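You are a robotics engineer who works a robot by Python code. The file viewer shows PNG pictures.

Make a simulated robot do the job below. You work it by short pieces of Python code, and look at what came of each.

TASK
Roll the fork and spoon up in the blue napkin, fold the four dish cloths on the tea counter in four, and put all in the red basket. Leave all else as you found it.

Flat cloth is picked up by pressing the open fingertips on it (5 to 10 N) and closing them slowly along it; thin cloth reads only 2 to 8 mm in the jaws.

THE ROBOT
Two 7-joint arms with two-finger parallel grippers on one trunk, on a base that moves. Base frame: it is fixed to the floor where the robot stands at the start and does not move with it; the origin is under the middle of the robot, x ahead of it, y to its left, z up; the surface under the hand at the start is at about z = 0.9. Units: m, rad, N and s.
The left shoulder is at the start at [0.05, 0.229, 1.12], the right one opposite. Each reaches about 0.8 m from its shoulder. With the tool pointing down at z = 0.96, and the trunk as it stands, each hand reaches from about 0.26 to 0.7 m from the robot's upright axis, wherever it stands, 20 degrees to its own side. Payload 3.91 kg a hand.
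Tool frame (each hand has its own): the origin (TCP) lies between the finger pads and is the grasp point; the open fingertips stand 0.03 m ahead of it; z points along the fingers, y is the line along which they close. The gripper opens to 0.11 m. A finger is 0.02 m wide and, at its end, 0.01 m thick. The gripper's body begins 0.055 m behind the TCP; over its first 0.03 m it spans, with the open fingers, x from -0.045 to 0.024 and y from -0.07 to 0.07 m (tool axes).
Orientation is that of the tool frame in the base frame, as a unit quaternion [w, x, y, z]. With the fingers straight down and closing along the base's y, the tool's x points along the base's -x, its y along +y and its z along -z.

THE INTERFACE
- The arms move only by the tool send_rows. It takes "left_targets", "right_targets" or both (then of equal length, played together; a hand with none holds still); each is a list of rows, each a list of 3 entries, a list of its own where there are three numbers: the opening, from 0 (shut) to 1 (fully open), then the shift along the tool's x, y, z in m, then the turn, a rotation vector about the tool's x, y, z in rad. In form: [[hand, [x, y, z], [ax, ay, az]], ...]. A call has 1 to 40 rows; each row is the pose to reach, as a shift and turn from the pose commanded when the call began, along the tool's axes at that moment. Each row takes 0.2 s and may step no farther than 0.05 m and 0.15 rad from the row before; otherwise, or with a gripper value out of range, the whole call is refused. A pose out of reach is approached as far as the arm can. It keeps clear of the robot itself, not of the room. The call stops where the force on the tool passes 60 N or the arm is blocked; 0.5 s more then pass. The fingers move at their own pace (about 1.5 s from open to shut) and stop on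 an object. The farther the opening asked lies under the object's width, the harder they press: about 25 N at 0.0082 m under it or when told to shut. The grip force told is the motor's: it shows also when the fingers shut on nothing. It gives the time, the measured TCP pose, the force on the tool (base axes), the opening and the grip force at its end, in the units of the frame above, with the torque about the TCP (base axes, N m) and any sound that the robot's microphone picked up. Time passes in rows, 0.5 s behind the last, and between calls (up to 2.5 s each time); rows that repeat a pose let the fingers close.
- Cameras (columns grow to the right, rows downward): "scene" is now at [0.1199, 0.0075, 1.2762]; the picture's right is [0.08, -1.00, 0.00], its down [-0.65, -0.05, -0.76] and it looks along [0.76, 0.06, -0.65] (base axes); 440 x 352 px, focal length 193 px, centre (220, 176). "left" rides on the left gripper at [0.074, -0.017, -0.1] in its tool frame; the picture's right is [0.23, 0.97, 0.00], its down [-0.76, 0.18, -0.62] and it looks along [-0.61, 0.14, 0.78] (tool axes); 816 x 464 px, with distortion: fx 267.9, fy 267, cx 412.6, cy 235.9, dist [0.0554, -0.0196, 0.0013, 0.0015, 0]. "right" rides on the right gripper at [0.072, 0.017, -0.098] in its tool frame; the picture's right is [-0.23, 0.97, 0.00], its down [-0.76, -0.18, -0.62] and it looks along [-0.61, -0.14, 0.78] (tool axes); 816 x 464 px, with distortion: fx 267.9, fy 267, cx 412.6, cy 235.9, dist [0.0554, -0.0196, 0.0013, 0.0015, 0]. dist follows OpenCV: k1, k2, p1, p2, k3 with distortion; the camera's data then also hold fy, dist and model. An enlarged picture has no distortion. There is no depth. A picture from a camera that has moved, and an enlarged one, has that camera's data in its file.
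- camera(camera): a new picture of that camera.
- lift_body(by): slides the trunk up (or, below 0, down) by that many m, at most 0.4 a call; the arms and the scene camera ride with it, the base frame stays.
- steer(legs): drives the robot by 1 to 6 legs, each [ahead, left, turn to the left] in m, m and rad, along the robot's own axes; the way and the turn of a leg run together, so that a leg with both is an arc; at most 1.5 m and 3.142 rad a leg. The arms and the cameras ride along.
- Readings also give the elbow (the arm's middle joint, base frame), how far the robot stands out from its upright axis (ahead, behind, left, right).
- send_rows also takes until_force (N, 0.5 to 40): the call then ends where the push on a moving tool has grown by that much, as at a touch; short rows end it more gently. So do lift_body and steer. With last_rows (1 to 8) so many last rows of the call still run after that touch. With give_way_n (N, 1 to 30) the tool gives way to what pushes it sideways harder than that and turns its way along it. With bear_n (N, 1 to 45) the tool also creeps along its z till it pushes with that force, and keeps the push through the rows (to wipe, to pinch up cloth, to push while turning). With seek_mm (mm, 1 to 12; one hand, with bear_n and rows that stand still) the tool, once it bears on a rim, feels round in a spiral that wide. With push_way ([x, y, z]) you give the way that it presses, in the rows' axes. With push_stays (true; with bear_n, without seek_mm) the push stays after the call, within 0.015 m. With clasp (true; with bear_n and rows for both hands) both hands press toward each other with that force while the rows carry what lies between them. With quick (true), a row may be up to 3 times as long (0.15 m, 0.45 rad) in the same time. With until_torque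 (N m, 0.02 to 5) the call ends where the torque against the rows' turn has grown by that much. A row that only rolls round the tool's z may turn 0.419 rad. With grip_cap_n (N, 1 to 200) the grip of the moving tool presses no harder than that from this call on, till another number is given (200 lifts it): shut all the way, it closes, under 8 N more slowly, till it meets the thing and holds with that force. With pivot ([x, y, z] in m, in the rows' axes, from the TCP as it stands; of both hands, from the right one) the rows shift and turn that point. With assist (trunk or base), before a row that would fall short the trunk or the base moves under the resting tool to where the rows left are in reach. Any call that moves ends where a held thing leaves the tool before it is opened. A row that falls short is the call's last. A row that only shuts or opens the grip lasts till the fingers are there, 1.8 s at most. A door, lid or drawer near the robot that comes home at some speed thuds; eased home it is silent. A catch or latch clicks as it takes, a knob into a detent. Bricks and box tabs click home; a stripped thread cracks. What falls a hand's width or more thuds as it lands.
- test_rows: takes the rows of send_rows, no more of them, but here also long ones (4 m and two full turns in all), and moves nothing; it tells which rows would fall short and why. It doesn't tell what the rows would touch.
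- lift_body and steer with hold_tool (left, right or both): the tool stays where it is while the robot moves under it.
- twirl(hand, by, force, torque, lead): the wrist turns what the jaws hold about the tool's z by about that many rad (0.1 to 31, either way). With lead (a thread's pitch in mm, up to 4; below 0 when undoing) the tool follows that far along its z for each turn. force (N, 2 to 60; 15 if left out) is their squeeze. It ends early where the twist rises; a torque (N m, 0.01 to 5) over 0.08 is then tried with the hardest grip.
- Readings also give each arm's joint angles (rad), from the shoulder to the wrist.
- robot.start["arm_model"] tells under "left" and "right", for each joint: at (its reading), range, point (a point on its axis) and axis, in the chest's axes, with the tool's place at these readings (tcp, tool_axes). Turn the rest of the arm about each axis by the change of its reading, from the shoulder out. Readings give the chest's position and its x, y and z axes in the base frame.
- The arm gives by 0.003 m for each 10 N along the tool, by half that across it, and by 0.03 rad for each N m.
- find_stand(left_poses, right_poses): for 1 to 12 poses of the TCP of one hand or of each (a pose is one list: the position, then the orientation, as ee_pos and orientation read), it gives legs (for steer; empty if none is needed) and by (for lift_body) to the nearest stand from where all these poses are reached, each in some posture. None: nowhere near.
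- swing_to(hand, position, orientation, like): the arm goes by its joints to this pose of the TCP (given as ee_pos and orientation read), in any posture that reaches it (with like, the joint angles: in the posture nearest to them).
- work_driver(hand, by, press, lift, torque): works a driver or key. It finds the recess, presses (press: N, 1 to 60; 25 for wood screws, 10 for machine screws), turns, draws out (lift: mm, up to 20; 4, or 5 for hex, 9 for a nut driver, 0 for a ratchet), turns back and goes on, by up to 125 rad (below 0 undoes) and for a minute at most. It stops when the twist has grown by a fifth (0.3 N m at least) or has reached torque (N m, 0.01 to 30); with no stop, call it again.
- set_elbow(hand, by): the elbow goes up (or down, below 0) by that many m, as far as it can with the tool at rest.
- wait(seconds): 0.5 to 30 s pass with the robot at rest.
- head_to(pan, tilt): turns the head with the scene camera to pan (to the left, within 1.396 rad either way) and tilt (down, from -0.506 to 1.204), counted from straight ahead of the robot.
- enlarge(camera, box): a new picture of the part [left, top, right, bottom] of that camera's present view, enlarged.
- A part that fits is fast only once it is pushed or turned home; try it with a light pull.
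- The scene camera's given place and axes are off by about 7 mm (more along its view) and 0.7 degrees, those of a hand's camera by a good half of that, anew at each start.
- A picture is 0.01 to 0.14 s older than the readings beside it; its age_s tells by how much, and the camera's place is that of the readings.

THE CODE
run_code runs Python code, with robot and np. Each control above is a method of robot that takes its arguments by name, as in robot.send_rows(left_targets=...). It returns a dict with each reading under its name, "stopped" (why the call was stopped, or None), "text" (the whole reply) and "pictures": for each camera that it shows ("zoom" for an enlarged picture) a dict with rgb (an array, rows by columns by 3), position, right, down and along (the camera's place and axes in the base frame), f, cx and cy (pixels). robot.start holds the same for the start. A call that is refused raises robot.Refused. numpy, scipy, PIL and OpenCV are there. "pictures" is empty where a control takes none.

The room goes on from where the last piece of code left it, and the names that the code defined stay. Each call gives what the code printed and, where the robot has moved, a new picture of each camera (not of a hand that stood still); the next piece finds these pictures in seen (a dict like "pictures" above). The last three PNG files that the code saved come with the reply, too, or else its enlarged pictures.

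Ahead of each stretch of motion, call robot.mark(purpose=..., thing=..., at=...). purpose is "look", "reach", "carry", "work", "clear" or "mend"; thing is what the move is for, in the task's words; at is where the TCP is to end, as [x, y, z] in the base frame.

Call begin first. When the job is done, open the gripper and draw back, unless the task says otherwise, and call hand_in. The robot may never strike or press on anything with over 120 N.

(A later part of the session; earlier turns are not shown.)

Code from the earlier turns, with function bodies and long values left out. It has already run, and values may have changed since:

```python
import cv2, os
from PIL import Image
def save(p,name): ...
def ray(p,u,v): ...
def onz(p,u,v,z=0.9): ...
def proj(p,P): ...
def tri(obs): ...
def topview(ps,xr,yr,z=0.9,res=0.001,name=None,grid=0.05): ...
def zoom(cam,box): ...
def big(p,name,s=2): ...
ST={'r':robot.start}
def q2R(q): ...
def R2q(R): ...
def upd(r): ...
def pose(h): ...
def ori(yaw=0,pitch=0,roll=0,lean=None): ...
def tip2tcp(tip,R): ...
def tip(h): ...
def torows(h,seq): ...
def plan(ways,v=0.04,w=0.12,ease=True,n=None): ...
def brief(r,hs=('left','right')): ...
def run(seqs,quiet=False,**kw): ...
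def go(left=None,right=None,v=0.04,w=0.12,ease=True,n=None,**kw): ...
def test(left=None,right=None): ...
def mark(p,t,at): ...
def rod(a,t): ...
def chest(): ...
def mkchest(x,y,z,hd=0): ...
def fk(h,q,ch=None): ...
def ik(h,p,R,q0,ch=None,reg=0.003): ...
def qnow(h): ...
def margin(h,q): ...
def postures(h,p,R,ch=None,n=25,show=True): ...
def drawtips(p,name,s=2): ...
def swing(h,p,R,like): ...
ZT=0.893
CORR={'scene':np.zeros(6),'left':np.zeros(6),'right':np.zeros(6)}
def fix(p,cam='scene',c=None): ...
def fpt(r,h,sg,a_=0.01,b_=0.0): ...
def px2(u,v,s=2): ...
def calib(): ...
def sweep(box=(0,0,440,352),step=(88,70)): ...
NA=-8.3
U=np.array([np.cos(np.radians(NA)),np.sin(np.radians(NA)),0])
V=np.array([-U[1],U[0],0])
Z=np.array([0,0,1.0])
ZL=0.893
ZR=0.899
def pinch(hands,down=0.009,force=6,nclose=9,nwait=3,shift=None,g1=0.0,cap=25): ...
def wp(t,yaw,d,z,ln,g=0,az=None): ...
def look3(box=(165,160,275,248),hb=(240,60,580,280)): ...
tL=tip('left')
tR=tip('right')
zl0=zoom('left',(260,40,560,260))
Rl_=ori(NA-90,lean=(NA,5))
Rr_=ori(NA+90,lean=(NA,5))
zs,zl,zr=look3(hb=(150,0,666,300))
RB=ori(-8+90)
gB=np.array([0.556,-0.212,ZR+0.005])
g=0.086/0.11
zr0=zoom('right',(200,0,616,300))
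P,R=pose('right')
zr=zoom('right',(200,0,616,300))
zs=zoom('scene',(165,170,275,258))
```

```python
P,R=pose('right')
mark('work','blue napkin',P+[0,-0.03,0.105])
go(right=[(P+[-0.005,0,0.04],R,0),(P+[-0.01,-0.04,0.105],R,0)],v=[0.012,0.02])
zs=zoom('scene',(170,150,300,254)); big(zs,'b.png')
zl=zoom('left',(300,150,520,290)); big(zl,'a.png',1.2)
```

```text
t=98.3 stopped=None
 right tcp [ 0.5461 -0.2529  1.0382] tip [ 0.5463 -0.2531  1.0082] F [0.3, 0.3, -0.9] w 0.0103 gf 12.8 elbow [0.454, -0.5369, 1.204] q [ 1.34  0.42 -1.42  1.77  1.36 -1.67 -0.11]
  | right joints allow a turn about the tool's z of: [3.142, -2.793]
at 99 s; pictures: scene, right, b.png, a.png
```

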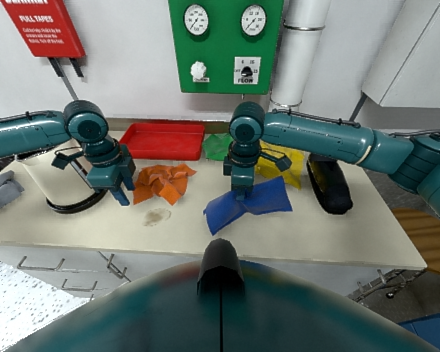

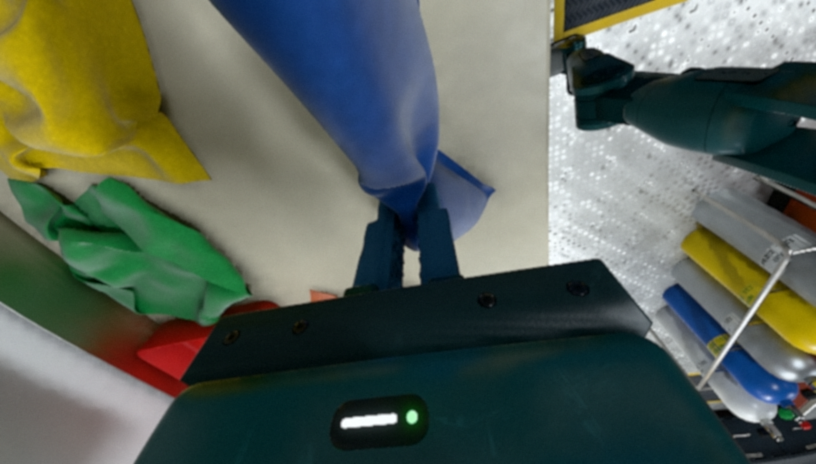

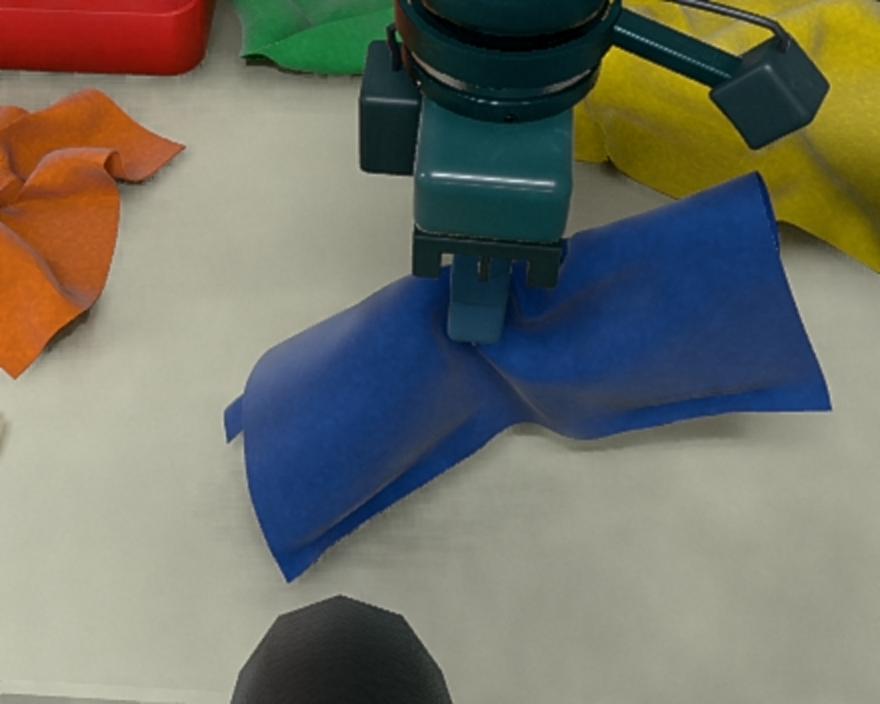

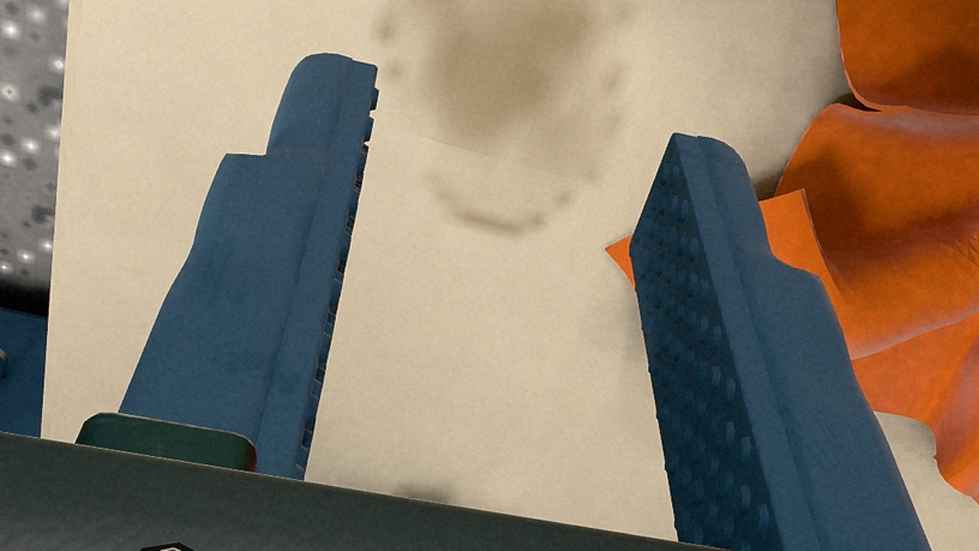

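```python
pr=seen['right']; zsf=fix(zs)
# hand camera corrections from own fingertips (small pitch/yaw)
CORR['right']=np.array([0.014,0.004,0,0.0006,-0.002,0]); CORR['left']=np.array([-0.010,-0.002,0,-0.0003,0.0012,0])
drawtips(fix(zoom('right',(330,130,530,260)),'right'),'a.png',1.2)
drawtips(fix(zl,'left'),'b.png',1.2)
print(tri([(zsf,*px2(289,582)),(fix(pr,'right'),494,190)]))
print(tri([(zsf,*px2(830,409)),(fix(pr,'right'),420,0)]))
for z in (0.893,0.92,0.95): print(z,onz(zsf,*px2(226,425),z),onz(zsf,*px2(289,582),z))
for z in (0.97,1.0,1.05,1.07): print(z,onz(zsf,*px2(758,172),z),onz(zsf,*px2(830,409),z))
print(ST['r']['right_ft_torque'])
```

```text
(array([ 0.48800992, -0.17932901,  0.89713104]), [np.float64(0.0014785149434277246), np.float64(0.0014785149434277567)])
(array([ 0.50198425, -0.35098099,  1.02442843]), [np.float64(0.02622525445863352), np.float64(0.02622525445863338)])
0.893 [ 0.56658679 -0.14881609  0.893     ] [ 0.48883683 -0.18021669  0.893     ]
0.92 [ 0.54937915 -0.15142281  0.92      ] [ 0.47564984 -0.18119959  0.92      ]
0.95 [ 0.53025955 -0.15431915  0.95      ] [ 0.46099763 -0.18229171  0.95      ]
0.97 [ 0.65709262 -0.39879797  0.97      ] [ 0.52559717 -0.39875159  0.97      ]
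1.0 [ 0.62856562 -0.38534704  1.        ] [ 0.50593272 -0.38530379  1.        ]
1.05 [ 0.58102063 -0.36292883  1.05      ] [ 0.47315864 -0.36289079  1.05      ]
1.07 [ 0.56200263 -0.35396154  1.07      ] [ 0.46004901 -0.35392558  1.07      ]
[-0.05, 0.04, 0.0]
at 100 s; pictures: a.png, b.png
```

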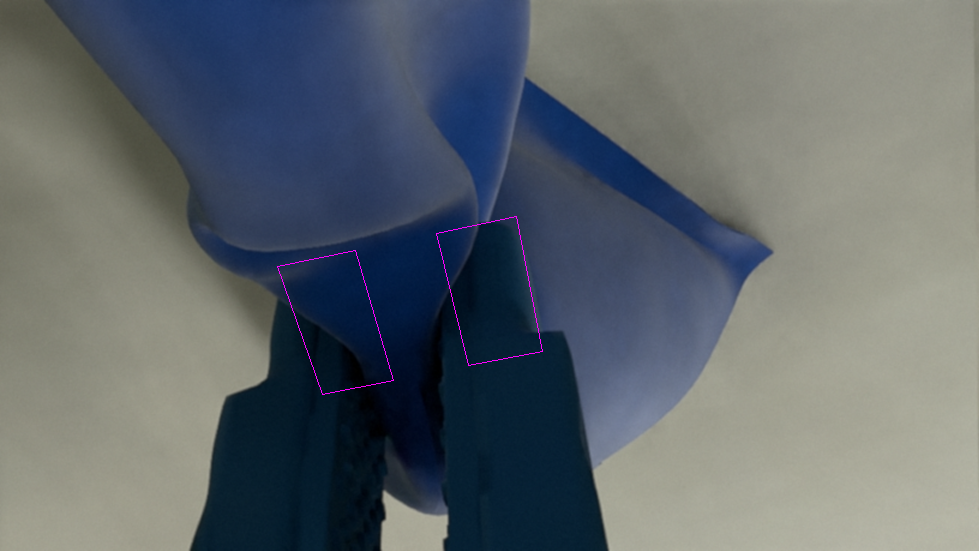

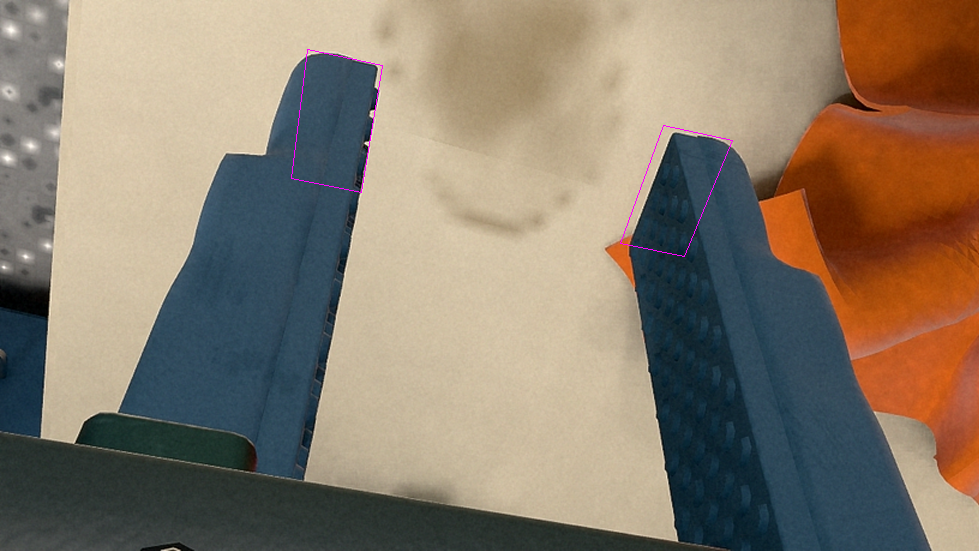

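```python
RB2=ori(-3+90,27)
print(RB2.apply([0,0,1]))
t1=np.array([0.615,-0.345,1.005])
mark('work','blue napkin',tip2tcp(t1,RB2))
go(right=[(tip2tcp(t1,RB2),RB2,0)],v=0.02,w=0.07)
zs=zoom('scene',(200,130,330,234)); big(zs,'b.png')
```

```text
[ 0.02376003  0.45336832 -0.89100652]
t=101.8 stopped=None
 right tcp [ 0.6138 -0.359   1.0315] tip [ 0.6147 -0.3454  1.0048] F [-1.3, 0.2, -1.1] w 0.0103 gf 12.3 elbow [0.38, -0.6401, 1.18] q [ 1.14  0.81 -1.18  1.65  1.6  -1.31 -0.77]
  | right joints allow a turn about the tool's z of: [3.665, -2.094]
at 102 s; pictures: scene, right, b.png
```

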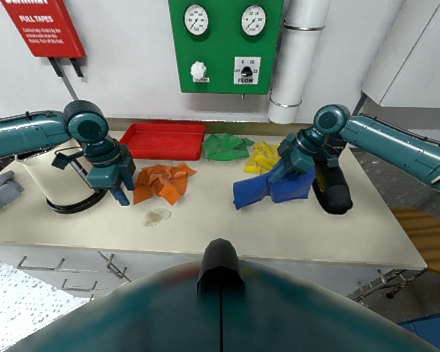

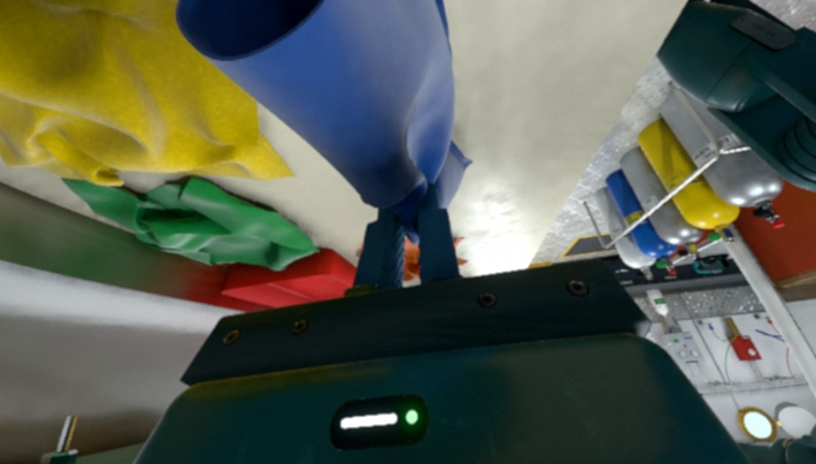

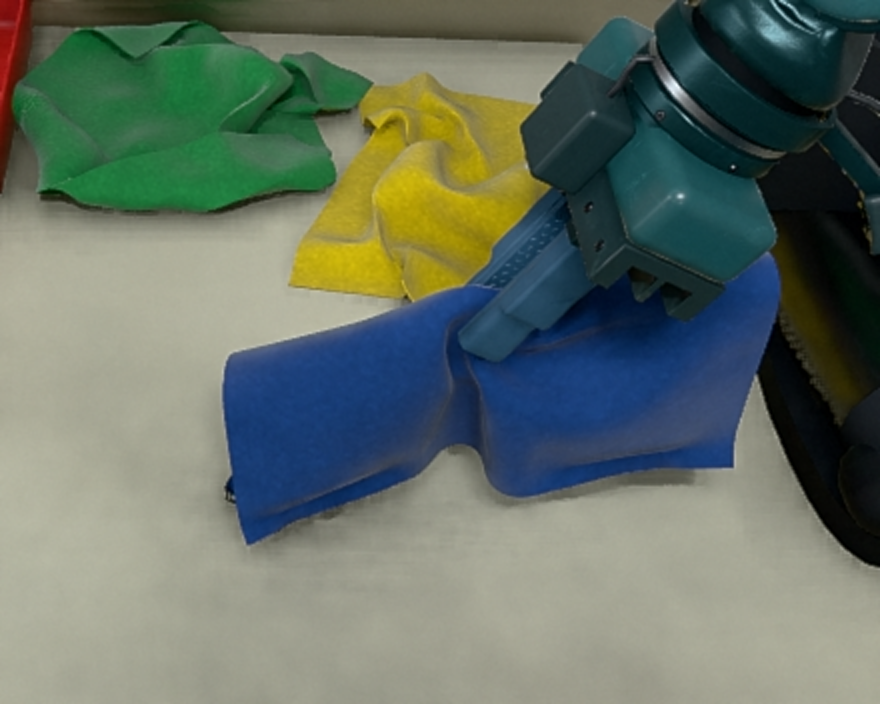

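```python
z1=zoom('scene',(225,180,275,220)); big(z1,'b.png')
z2=zoom('right',(380,100,520,230)); big(z2,'a.png',1.5)
z3=zoom('right',(150,0,450,170)); 
im=(255*(z3['rgb']/255.0)**0.55).astype(np.uint8); Image.fromarray(im).save('c.png')
zsf=fix(zs); pr=fix(seen['right'],'right')
print(tri([(zsf,*px2(248,543)),(pr,472,162)]))
for z in (0.893,0.91,0.95,0.98): print(z,onz(zsf,*px2(228,492),z),onz(zsf,*px2(228,358),z))
print(ST['r']['right_ft_torque'])
r=upd(robot.camera(camera='left')); print(r['right_ft_force'])
```

```text
(array([ 0.56759548, -0.25145627,  0.9109458 ]), [np.float64(0.0028070075551164873), np.float64(0.0028070075551162132)])
0.893 [ 0.60559214 -0.2464293   0.893     ] [ 0.69242808 -0.25066139  0.893     ]
0.91 [ 0.59348445 -0.24489554  0.91      ] [ 0.67749302 -0.24898984  0.91      ]
0.95 [ 0.56499576 -0.2412867   0.95      ] [ 0.64235172 -0.24505677  0.95      ]
0.98 [ 0.54362924 -0.23858007  0.98      ] [ 0.61599574 -0.24210697  0.98      ]
[-0.03, -0.15, -0.07]
Traceback (most recent call last):
  File "code39", line 10, in <module>
    r=upd(robot.camera(camera='left')); print(r['right_ft_force'])
                                              ~^^^^^^^^^^^^^^^^^^
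KeyError: 'right_ft_force'
at 103 s; pictures: b.png, a.png, c.png
```

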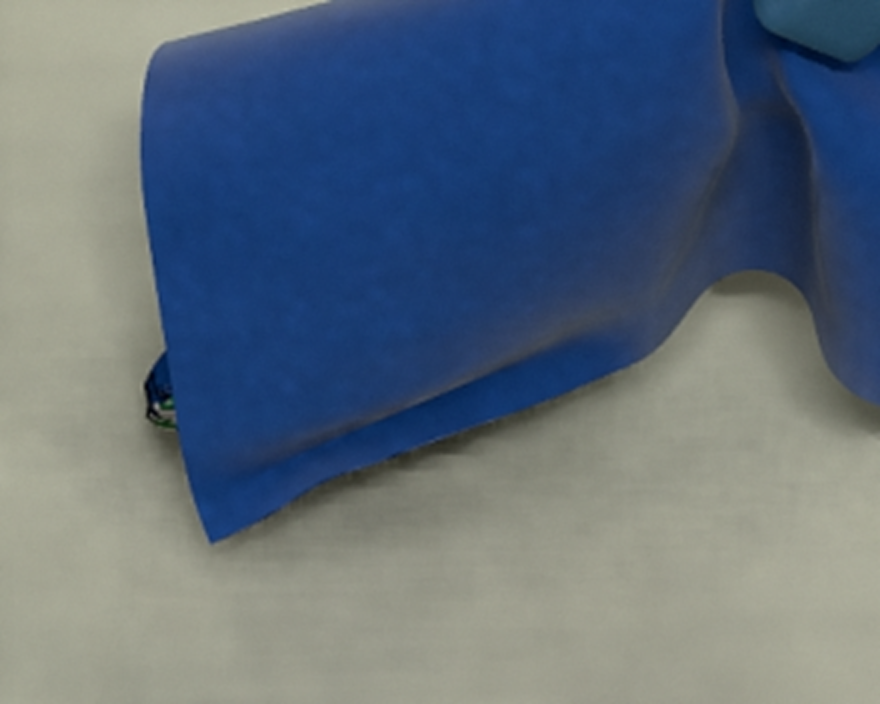

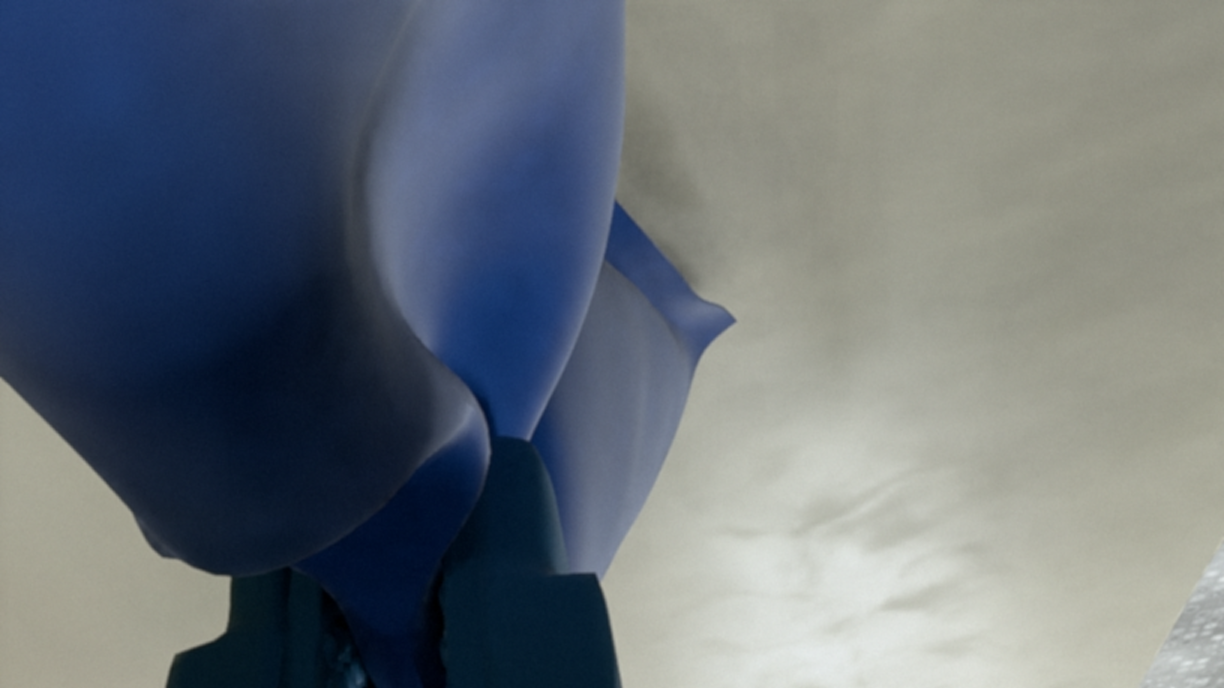

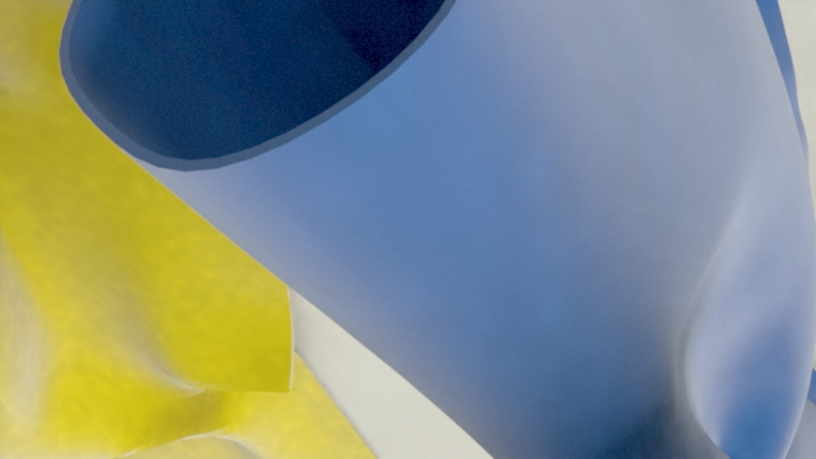

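```python
r=upd(robot.wait(seconds=0.5)); brief(r)
Rk=ori(-93,50)
mark('look','spoon',tip2tcp([0.60,-0.12,0.985],Rk))
go(left=[(tip2tcp([0.60,-0.12,0.985],Rk),Rk,0.9)],v=0.04,w=0.13)
zl=zoom('left',(300,110,530,270)); 
Image.fromarray((255*(zl['rgb']/255.0)**0.7).astype(np.uint8)).resize((zl['rgb'].shape[1]*3//2,zl['rgb'].shape[0]*3//2),Image.BICUBIC).save('a.png')
```

```text
t=103.2 stopped=None
 left tcp [0.5396 0.0395 1.0404] tip [0.5395 0.0396 1.0104] F [-0.3, 0.0, 0.1] w 0.0390 gf 0.0 elbow [0.358, 0.276, 1.2561] q [ 1.51  0.99 -1.62  1.96  1.5  -1.49 -0.59]
 right tcp [ 0.6137 -0.359   1.0314] tip [ 0.6146 -0.3454  1.0046] F [-1.3, 0.0, -1.1] w 0.0100 gf 14.1 elbow [0.38, -0.6401, 1.18] q [ 1.14  0.81 -1.18  1.65  1.6  -1.31 -0.76]
t=105.3 stopped=None
 left tcp [ 0.6021 -0.0972  1.004 ] tip [ 0.601  -0.1201  0.9847] F [-0.1, -0.4, 0.0] w 0.0993 gf 0.0 elbow [0.379, 0.237, 1.1711] q [ 1.11  0.8  -1.36  1.56  2.05 -0.96 -1.18]
  | left joints allow a turn about the tool's z of: [1.92, -4.538]
at 105 s; pictures: scene, left, a.png
```

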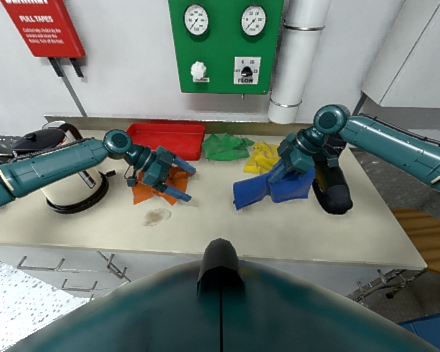

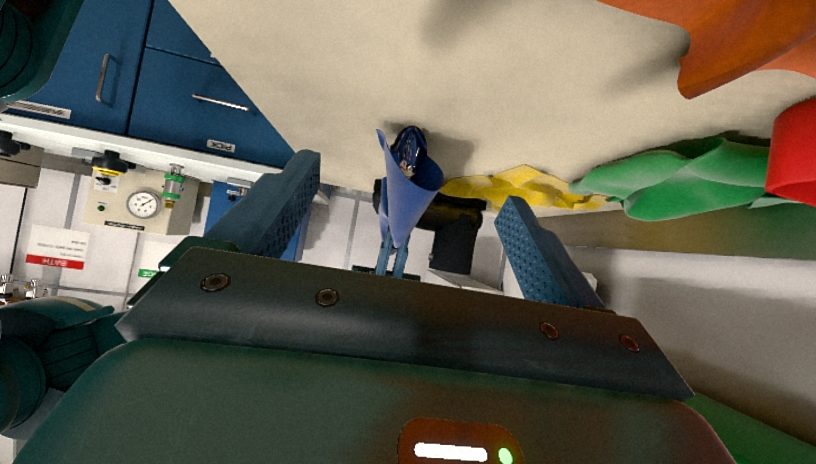

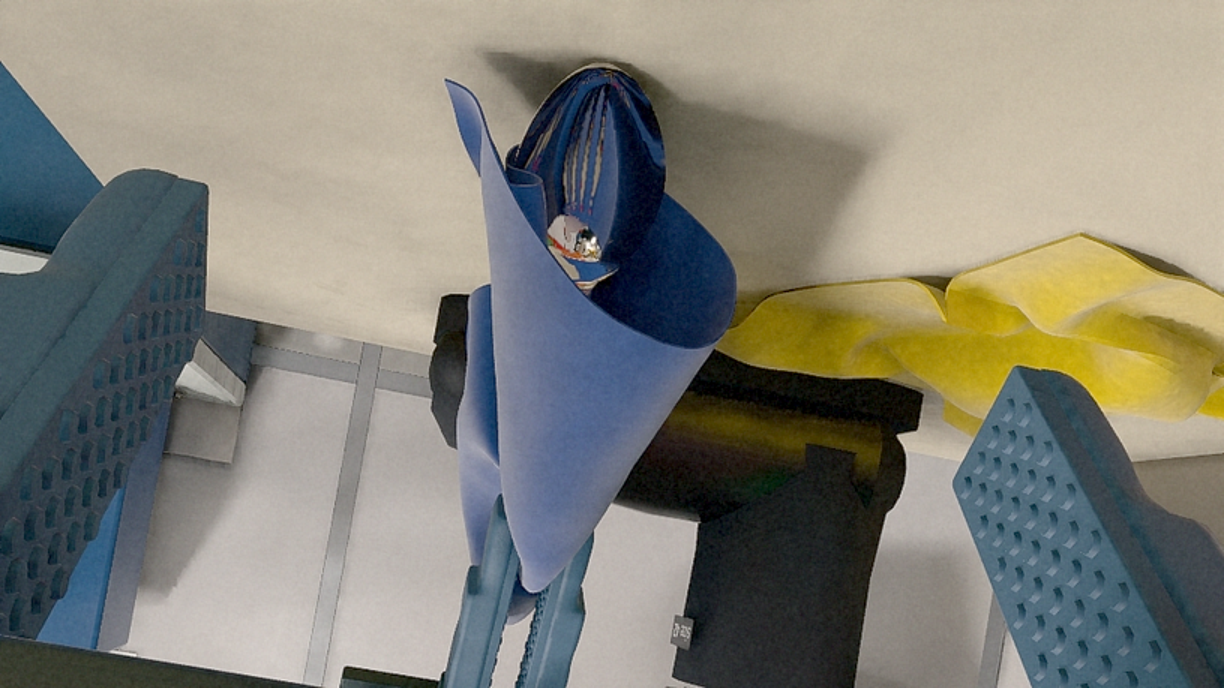

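```python
RB3=ori(-3+90,20); RB4=ori(-3+90,0)
mark('mend','blue napkin',tip2tcp([0.585,-0.225,ZR+0.008],RB4))
go(right=[(tip2tcp([0.578,-0.285,0.99],RB3),RB3,0),(tip2tcp([0.578,-0.245,0.945],ori(87,8)),ori(87,8),0),(tip2tcp([0.588,-0.225,ZR+0.008],RB4),RB4,0)],
   left=[(tip2tcp([0.585,-0.06,0.985],Rk),Rk,0.9),(tip2tcp([0.585,-0.03,0.985],Rk),Rk,0.9),(tip2tcp([0.585,-0.02,0.985],Rk),Rk,0.9)],v=[0.018,0.014,0.012],w=0.07)
zl=zoom('left',(300,70,530,230)); 
def bright(p,name,s=1.5,g=0.7,flip=False):
    im=(255*(p['rgb']/255.0)**g).astype(np.uint8); im=cv2.resize(im,None,fx=s,fy=s,interpolation=cv2.INTER_CUBIC)
    Image.fromarray(im[::-1,::-1] if flip else im).save(name)
bright(zl,'a.png',flip=True)
zs=zoom('scene',(160,160,280,256)); big(zs,'b.png')
```

```text
t=109.2 stopped=None
 left tcp [0.5862 0.0032 1.0049] tip [ 0.5849 -0.0197  0.9856] F [-0.2, -0.3, 0.0] w 0.0993 gf 0.0 elbow [0.332, 0.2799, 1.184] q [ 1.05  1.   -1.3   1.55  2.17 -1.1  -1.4 ]
 right tcp [ 0.587  -0.2238  0.9447] tip [ 0.5871 -0.2236  0.9147] F [-1.5, -1.6, 15.3] w 0.0022 gf 15.2 elbow [0.4549, -0.4932, 1.162] q [ 1.2   0.27 -1.5   1.44  1.23 -1.5  -0.35]
  | left joints allow a turn about the tool's z of: [1.571, -4.712] right joints allow a turn about the tool's z of: [4.189, -2.618]
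at 109 s; pictures: scene, right, left, a.png, b.png
```

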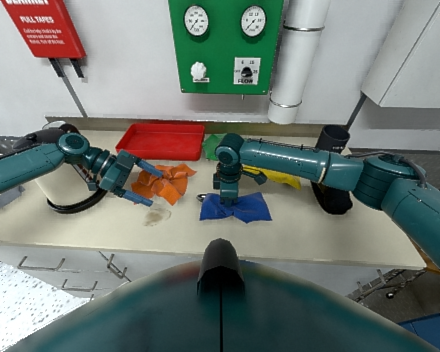

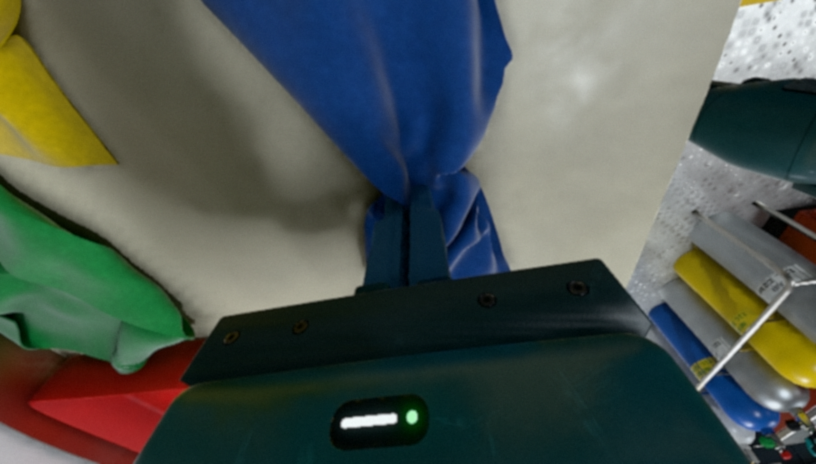

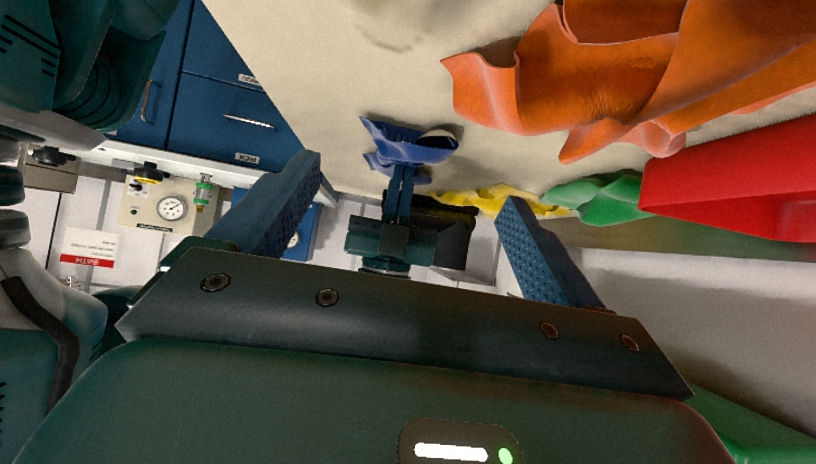

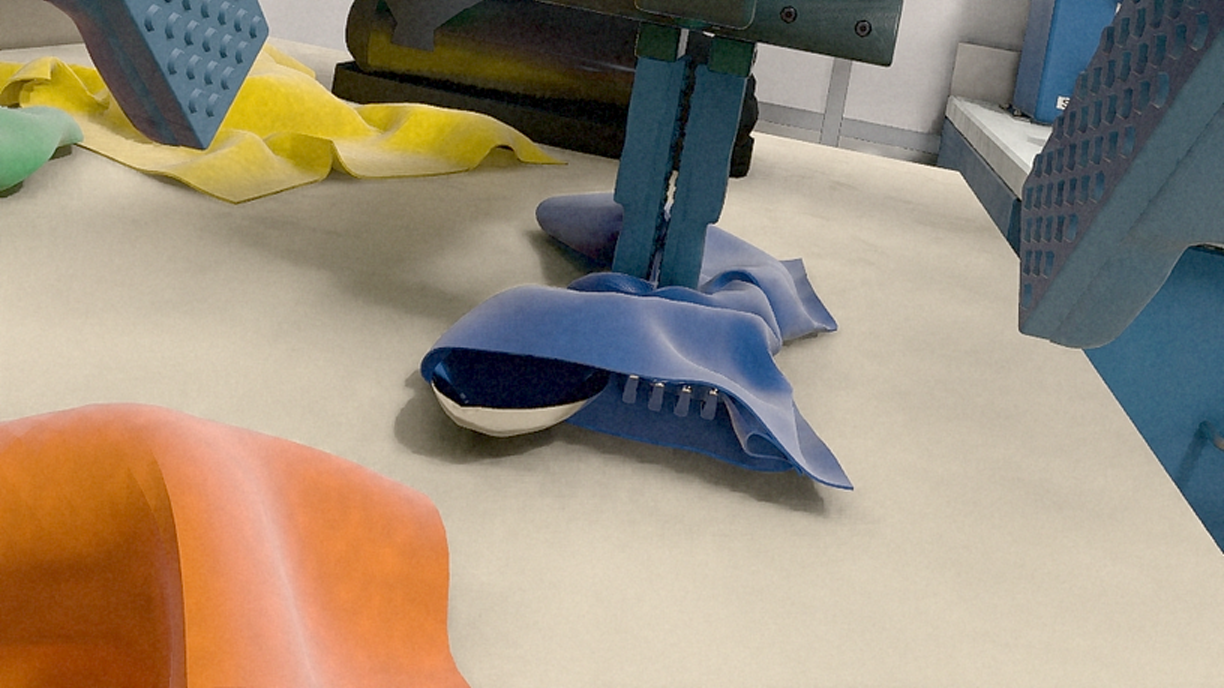

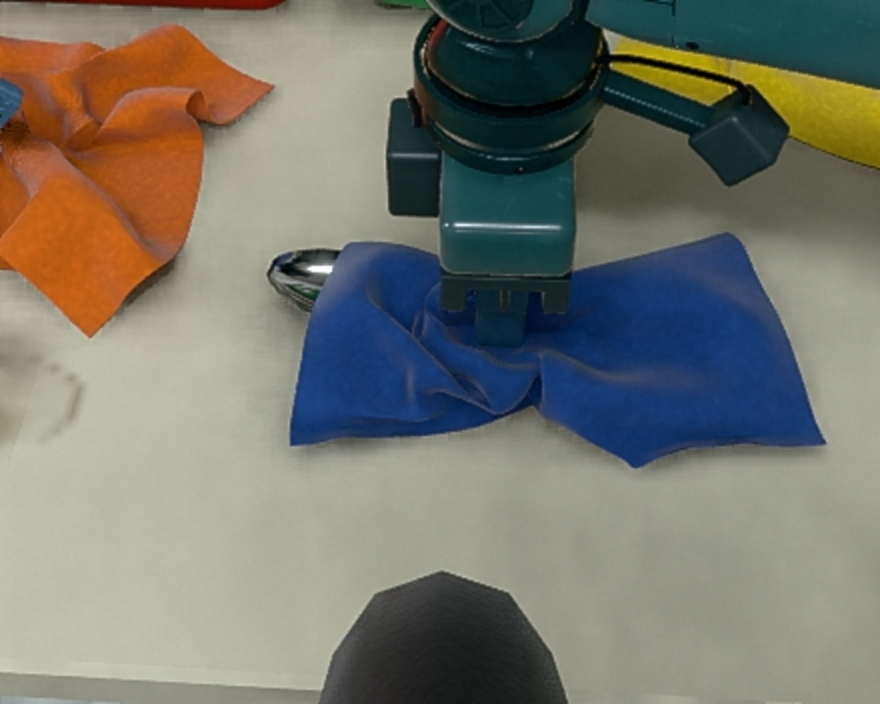

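```python
P,R=pose('right')
mark('mend','blue napkin',[0.55,-0.38,1.03])
go(right=[(P+[0,0,0.006],R,0.2),(P+[0,0,0.04],R,0.3),([0.55,-0.38,1.03],ori(90),0.27)],
   left=[(None,None,0.8),(None,None,0.6),([0.55,-0.02,1.03],ori(-90,10),0.27)],v=[0.003,0.02,0.04],w=0.13)
T=sweep((180,165,300,245),step=(60,48))
topview(T,(0.46,0.72),(-0.42,-0.05),z=ZT+0.005,res=0.0004,name='c.png',grid=0.02)
zl=zoom('left',(280,90,560,270)); zr=zoom('right',(200,60,600,280))
Image.fromarray(np.hstack([zl['rgb'][:440],zr['rgb'][:440]])).save('a.png') if zl['rgb'].shape[0]>=440 and zr['rgb'].shape[0]>=440 else None
```

```text
t=113.1 stopped=None
 left tcp [ 0.5507 -0.0198  1.0297] tip [ 0.5508 -0.0249  1.0001] F [-0.2, 0.0, 0.2] w 0.0293 gf 0.0 elbow [0.3779, 0.2578, 1.2361] q [ 1.41  0.89 -1.54  1.92  1.53 -1.37 -0.56]
 right tcp [ 0.5501 -0.3799  1.0239] tip [ 0.5498 -0.3801  0.9939] F [0.5, 0.6, 0.5] w 0.0301 gf 0.1 elbow [0.394, -0.635, 1.2052] q [ 1.27  0.79 -1.38  1.9   1.37 -1.62 -0.48]
  | left joints allow a turn about the tool's z of: [2.443, -3.491] right joints allow a turn about the tool's z of: [3.491, -2.443]
at 113 s; pictures: scene, right, left, c.png, a.png
```

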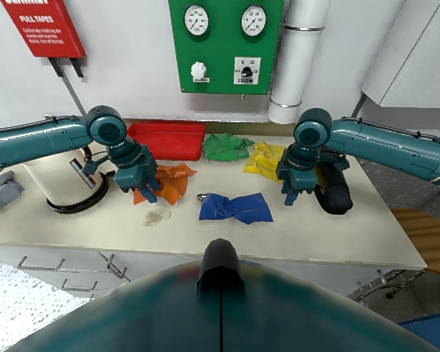

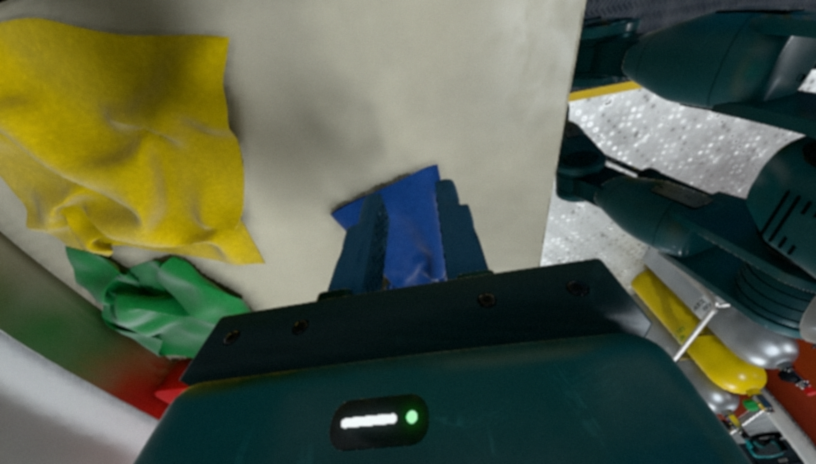

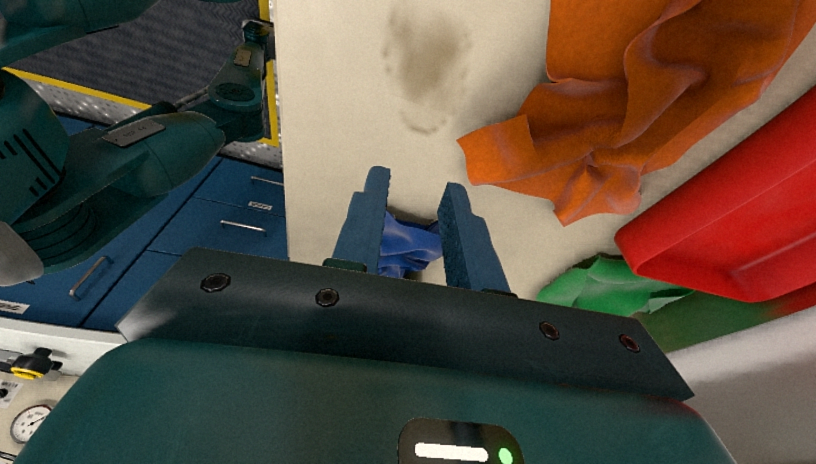

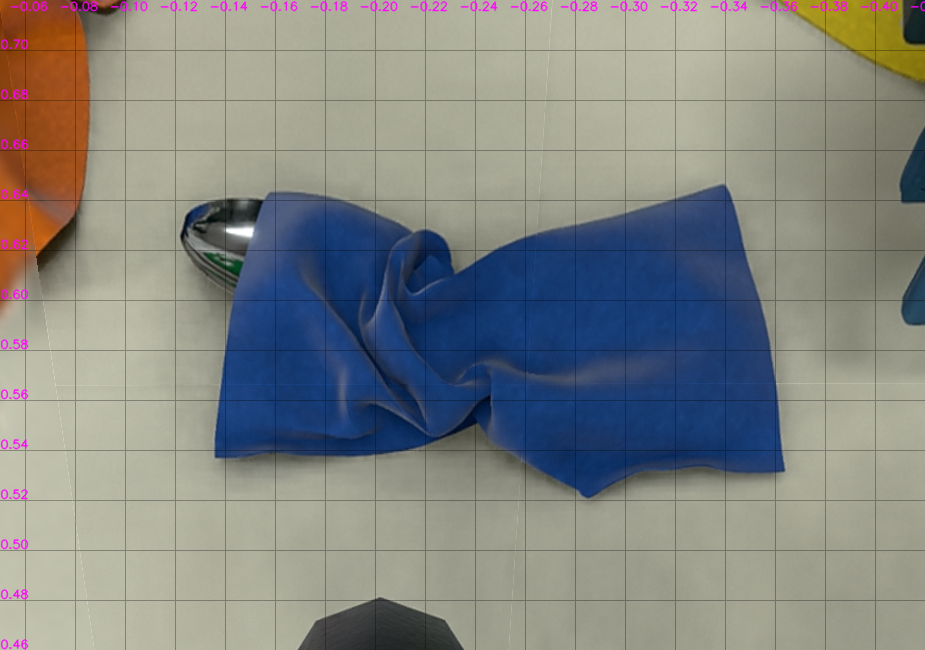

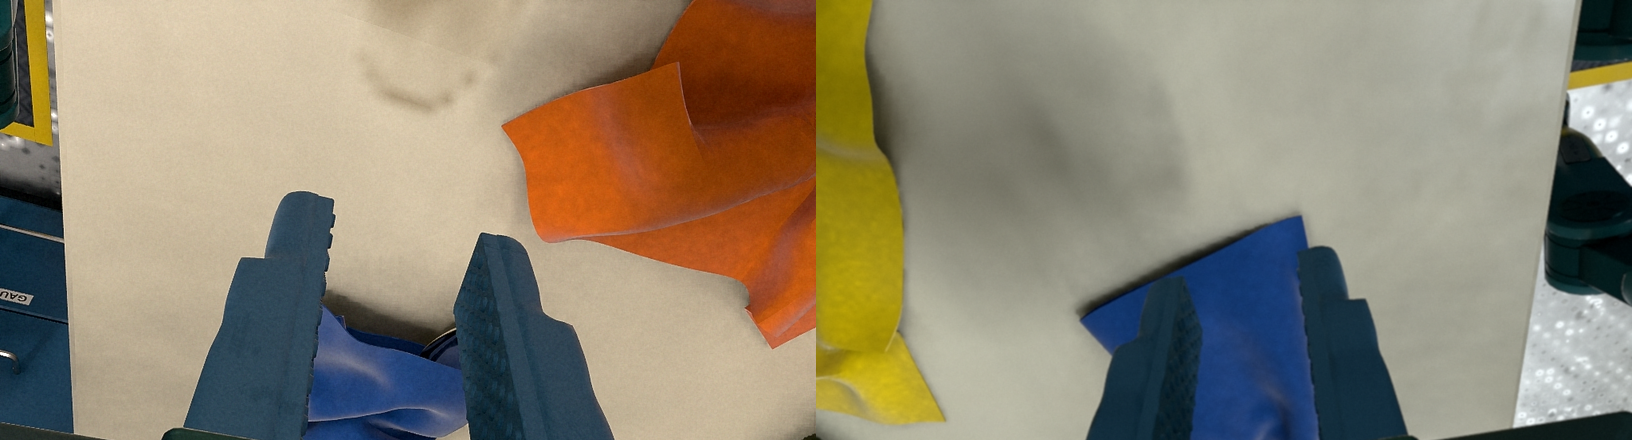

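```python
RL=ori(-90); RR=ori(90)
g=0.024/0.11
gL=np.array([0.5395,-0.149,ZL]); gR=np.array([0.535,-0.351,ZR])
mark('mend','blue napkin',tip2tcp(gR,RR))
go(left=[(tip2tcp(gL+[0,0.02,0.06],RL),RL,g),(tip2tcp(gL+0.016*Z,RL),RL,g)],right=[(tip2tcp(gR+[0,-0.005,0.055],RR),RR,g),(tip2tcp(gR+0.014*Z,RR),RR,g)],v=0.03)
def hands(box=(300,110,520,260),name='a.png',prev=None):
    zl=zoom('left',box); zr=zoom('right',box); im=np.hstack([zl['rgb'],zr['rgb']])
    out=im if prev is None else np.vstack([prev,im])
    Image.fromarray((255*(out/255.0)**0.8).astype(np.uint8)).save(name); return im
im0=hands()
```

```text
t=115.0 stopped=None
 left tcp [ 0.5384 -0.1497  0.9392] tip [ 0.5383 -0.1499  0.9092] F [-0.5, 0.0, 0.2] w 0.0232 gf 0.0 elbow [0.452, 0.133, 1.1897] q [ 1.3   0.4  -1.69  1.7   1.3  -1.38 -0.23]
 right tcp [ 0.5352 -0.3513  0.943 ] tip [ 0.5352 -0.3513  0.913 ] F [0.3, 0.3, 0.7] w 0.0228 gf 0.1 elbow [0.3961, -0.6158, 1.1662] q [ 1.13  0.71 -1.47  1.86  1.2  -1.48 -0.43]
  | left joints allow a turn about the tool's z of: [2.793, -3.665] right joints allow a turn about the tool's z of: [3.84, -2.618]
at 115 s; pictures: scene, right, left, a.png
```

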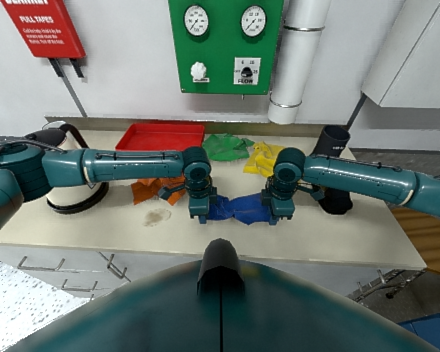

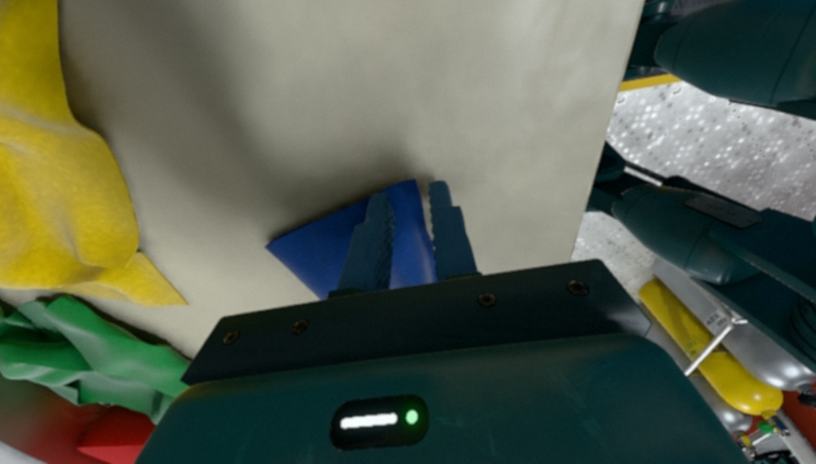

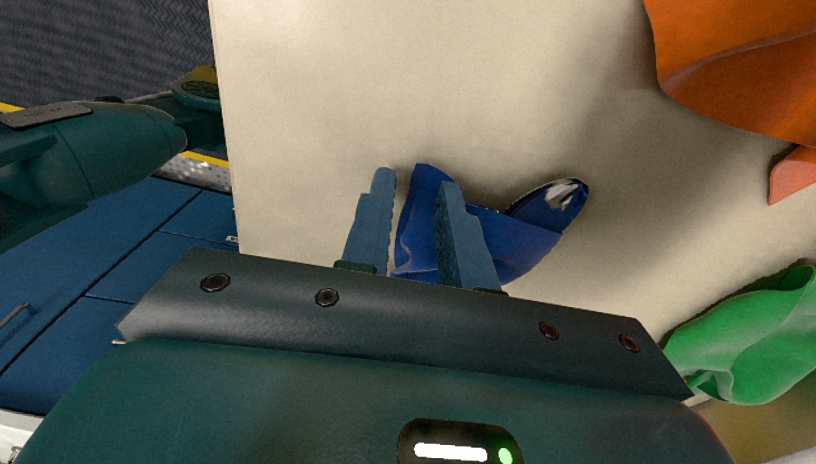

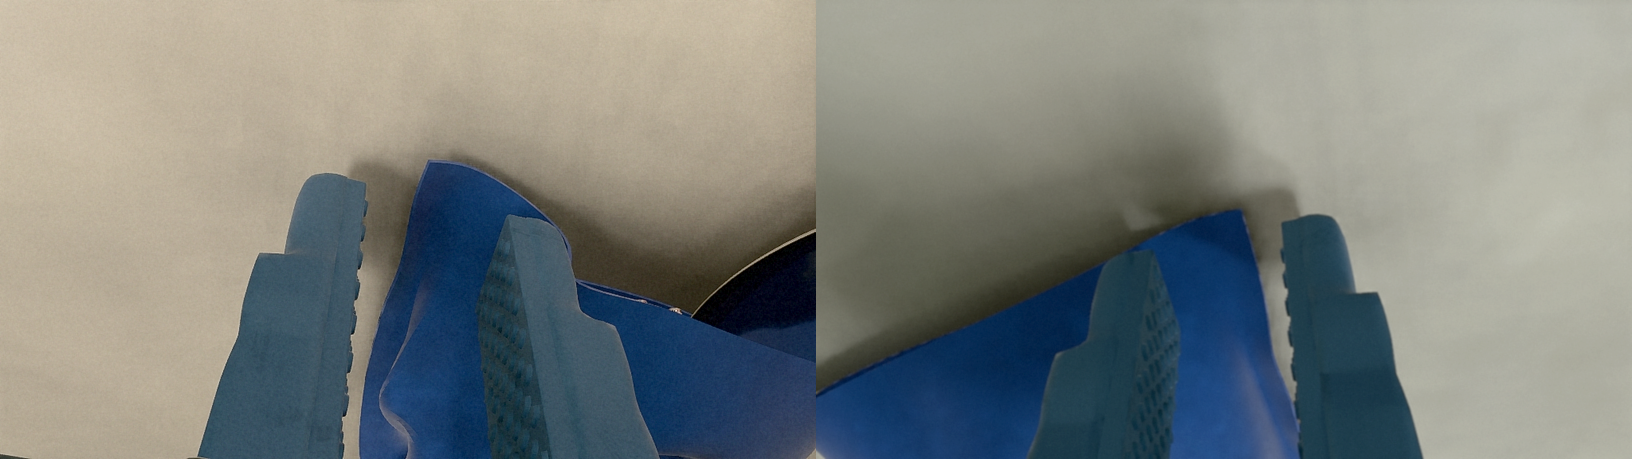

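```python
go(left=[(tip2tcp(gL+[-0.002,0.003,0.006],RL),RL,g)],right=[(tip2tcp(gR+[0.001,0,0.005],RR),RR,g)],n=2,quiet=True)
r=pinch(['left','right'],down=0.003,nclose=6,nwait=2)
im1=hands()
tL=tip('left'); tR=tip('right')
if r['left_grip_width']>0.0012 and r['right_grip_width']>0.0012:
    go(left=[(tip2tcp(tL+[0.01,0.003,0.04],RL),RL,0),(tip2tcp([0.61,-0.125,1.0],RL),RL,0),(tip2tcp([0.665,-0.115,1.0],RL),RL,0)],
       right=[(tip2tcp(tR+[0.01,0,0.04],RR),RR,0),(tip2tcp([0.605,-0.348,1.005],RR),RR,0),(tip2tcp([0.66,-0.345,1.005],RR),RR,0)],v=0.018)
    hands((200,0,616,270),prev=im1)
zs=zoom('scene',(170,150,295,250)); big(zs,'b.png')
```

```text
t=119.6 stopped=None
 left tcp [ 0.5385 -0.1458  0.9279] tip [ 0.5386 -0.1458  0.8979] F [0.4, -0.1, 5.8] w 0.0016 gf 25.6 elbow [0.4501, 0.1331, 1.1849] q [ 1.28  0.41 -1.7   1.69  1.27 -1.37 -0.24]
 right tcp [ 0.5367 -0.3506  0.9315] tip [ 0.5369 -0.3504  0.9015] F [0.8, 0.8, 5.7] w 0.0016 gf 24.5 elbow [0.3939, -0.6139, 1.1601] q [ 1.11  0.7  -1.48  1.84  1.17 -1.46 -0.43]
  | left joints allow a turn about the tool's z of: [2.793, -3.84] right joints allow a turn about the tool's z of: [3.84, -2.618]
t=123.6 stopped=None
 left tcp [ 0.6641 -0.115   1.0265] tip [ 0.664  -0.115   0.9965] F [-0.3, -0.4, 0.0] w 0.0016 gf 24.8 elbow [0.468, 0.112, 1.2361] q [ 1.46  0.34 -1.56  1.25  1.48 -1.51 -0.65]
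 right tcp [ 0.6602 -0.3449  1.0315] tip [ 0.66   -0.3449  1.0015] F [0.1, 0.6, 0.4] w 0.0016 gf 24.8 elbow [0.447, -0.5549, 1.2072] q [ 1.34  0.48 -1.35  1.35  1.35 -1.64 -0.73]
  | left joints allow a turn about the tool's z of: [2.269, -3.665] right joints allow a turn about the tool's z of: [3.84, -2.269]
at 124 s; pictures: scene, right, left, a.png, b.png
```

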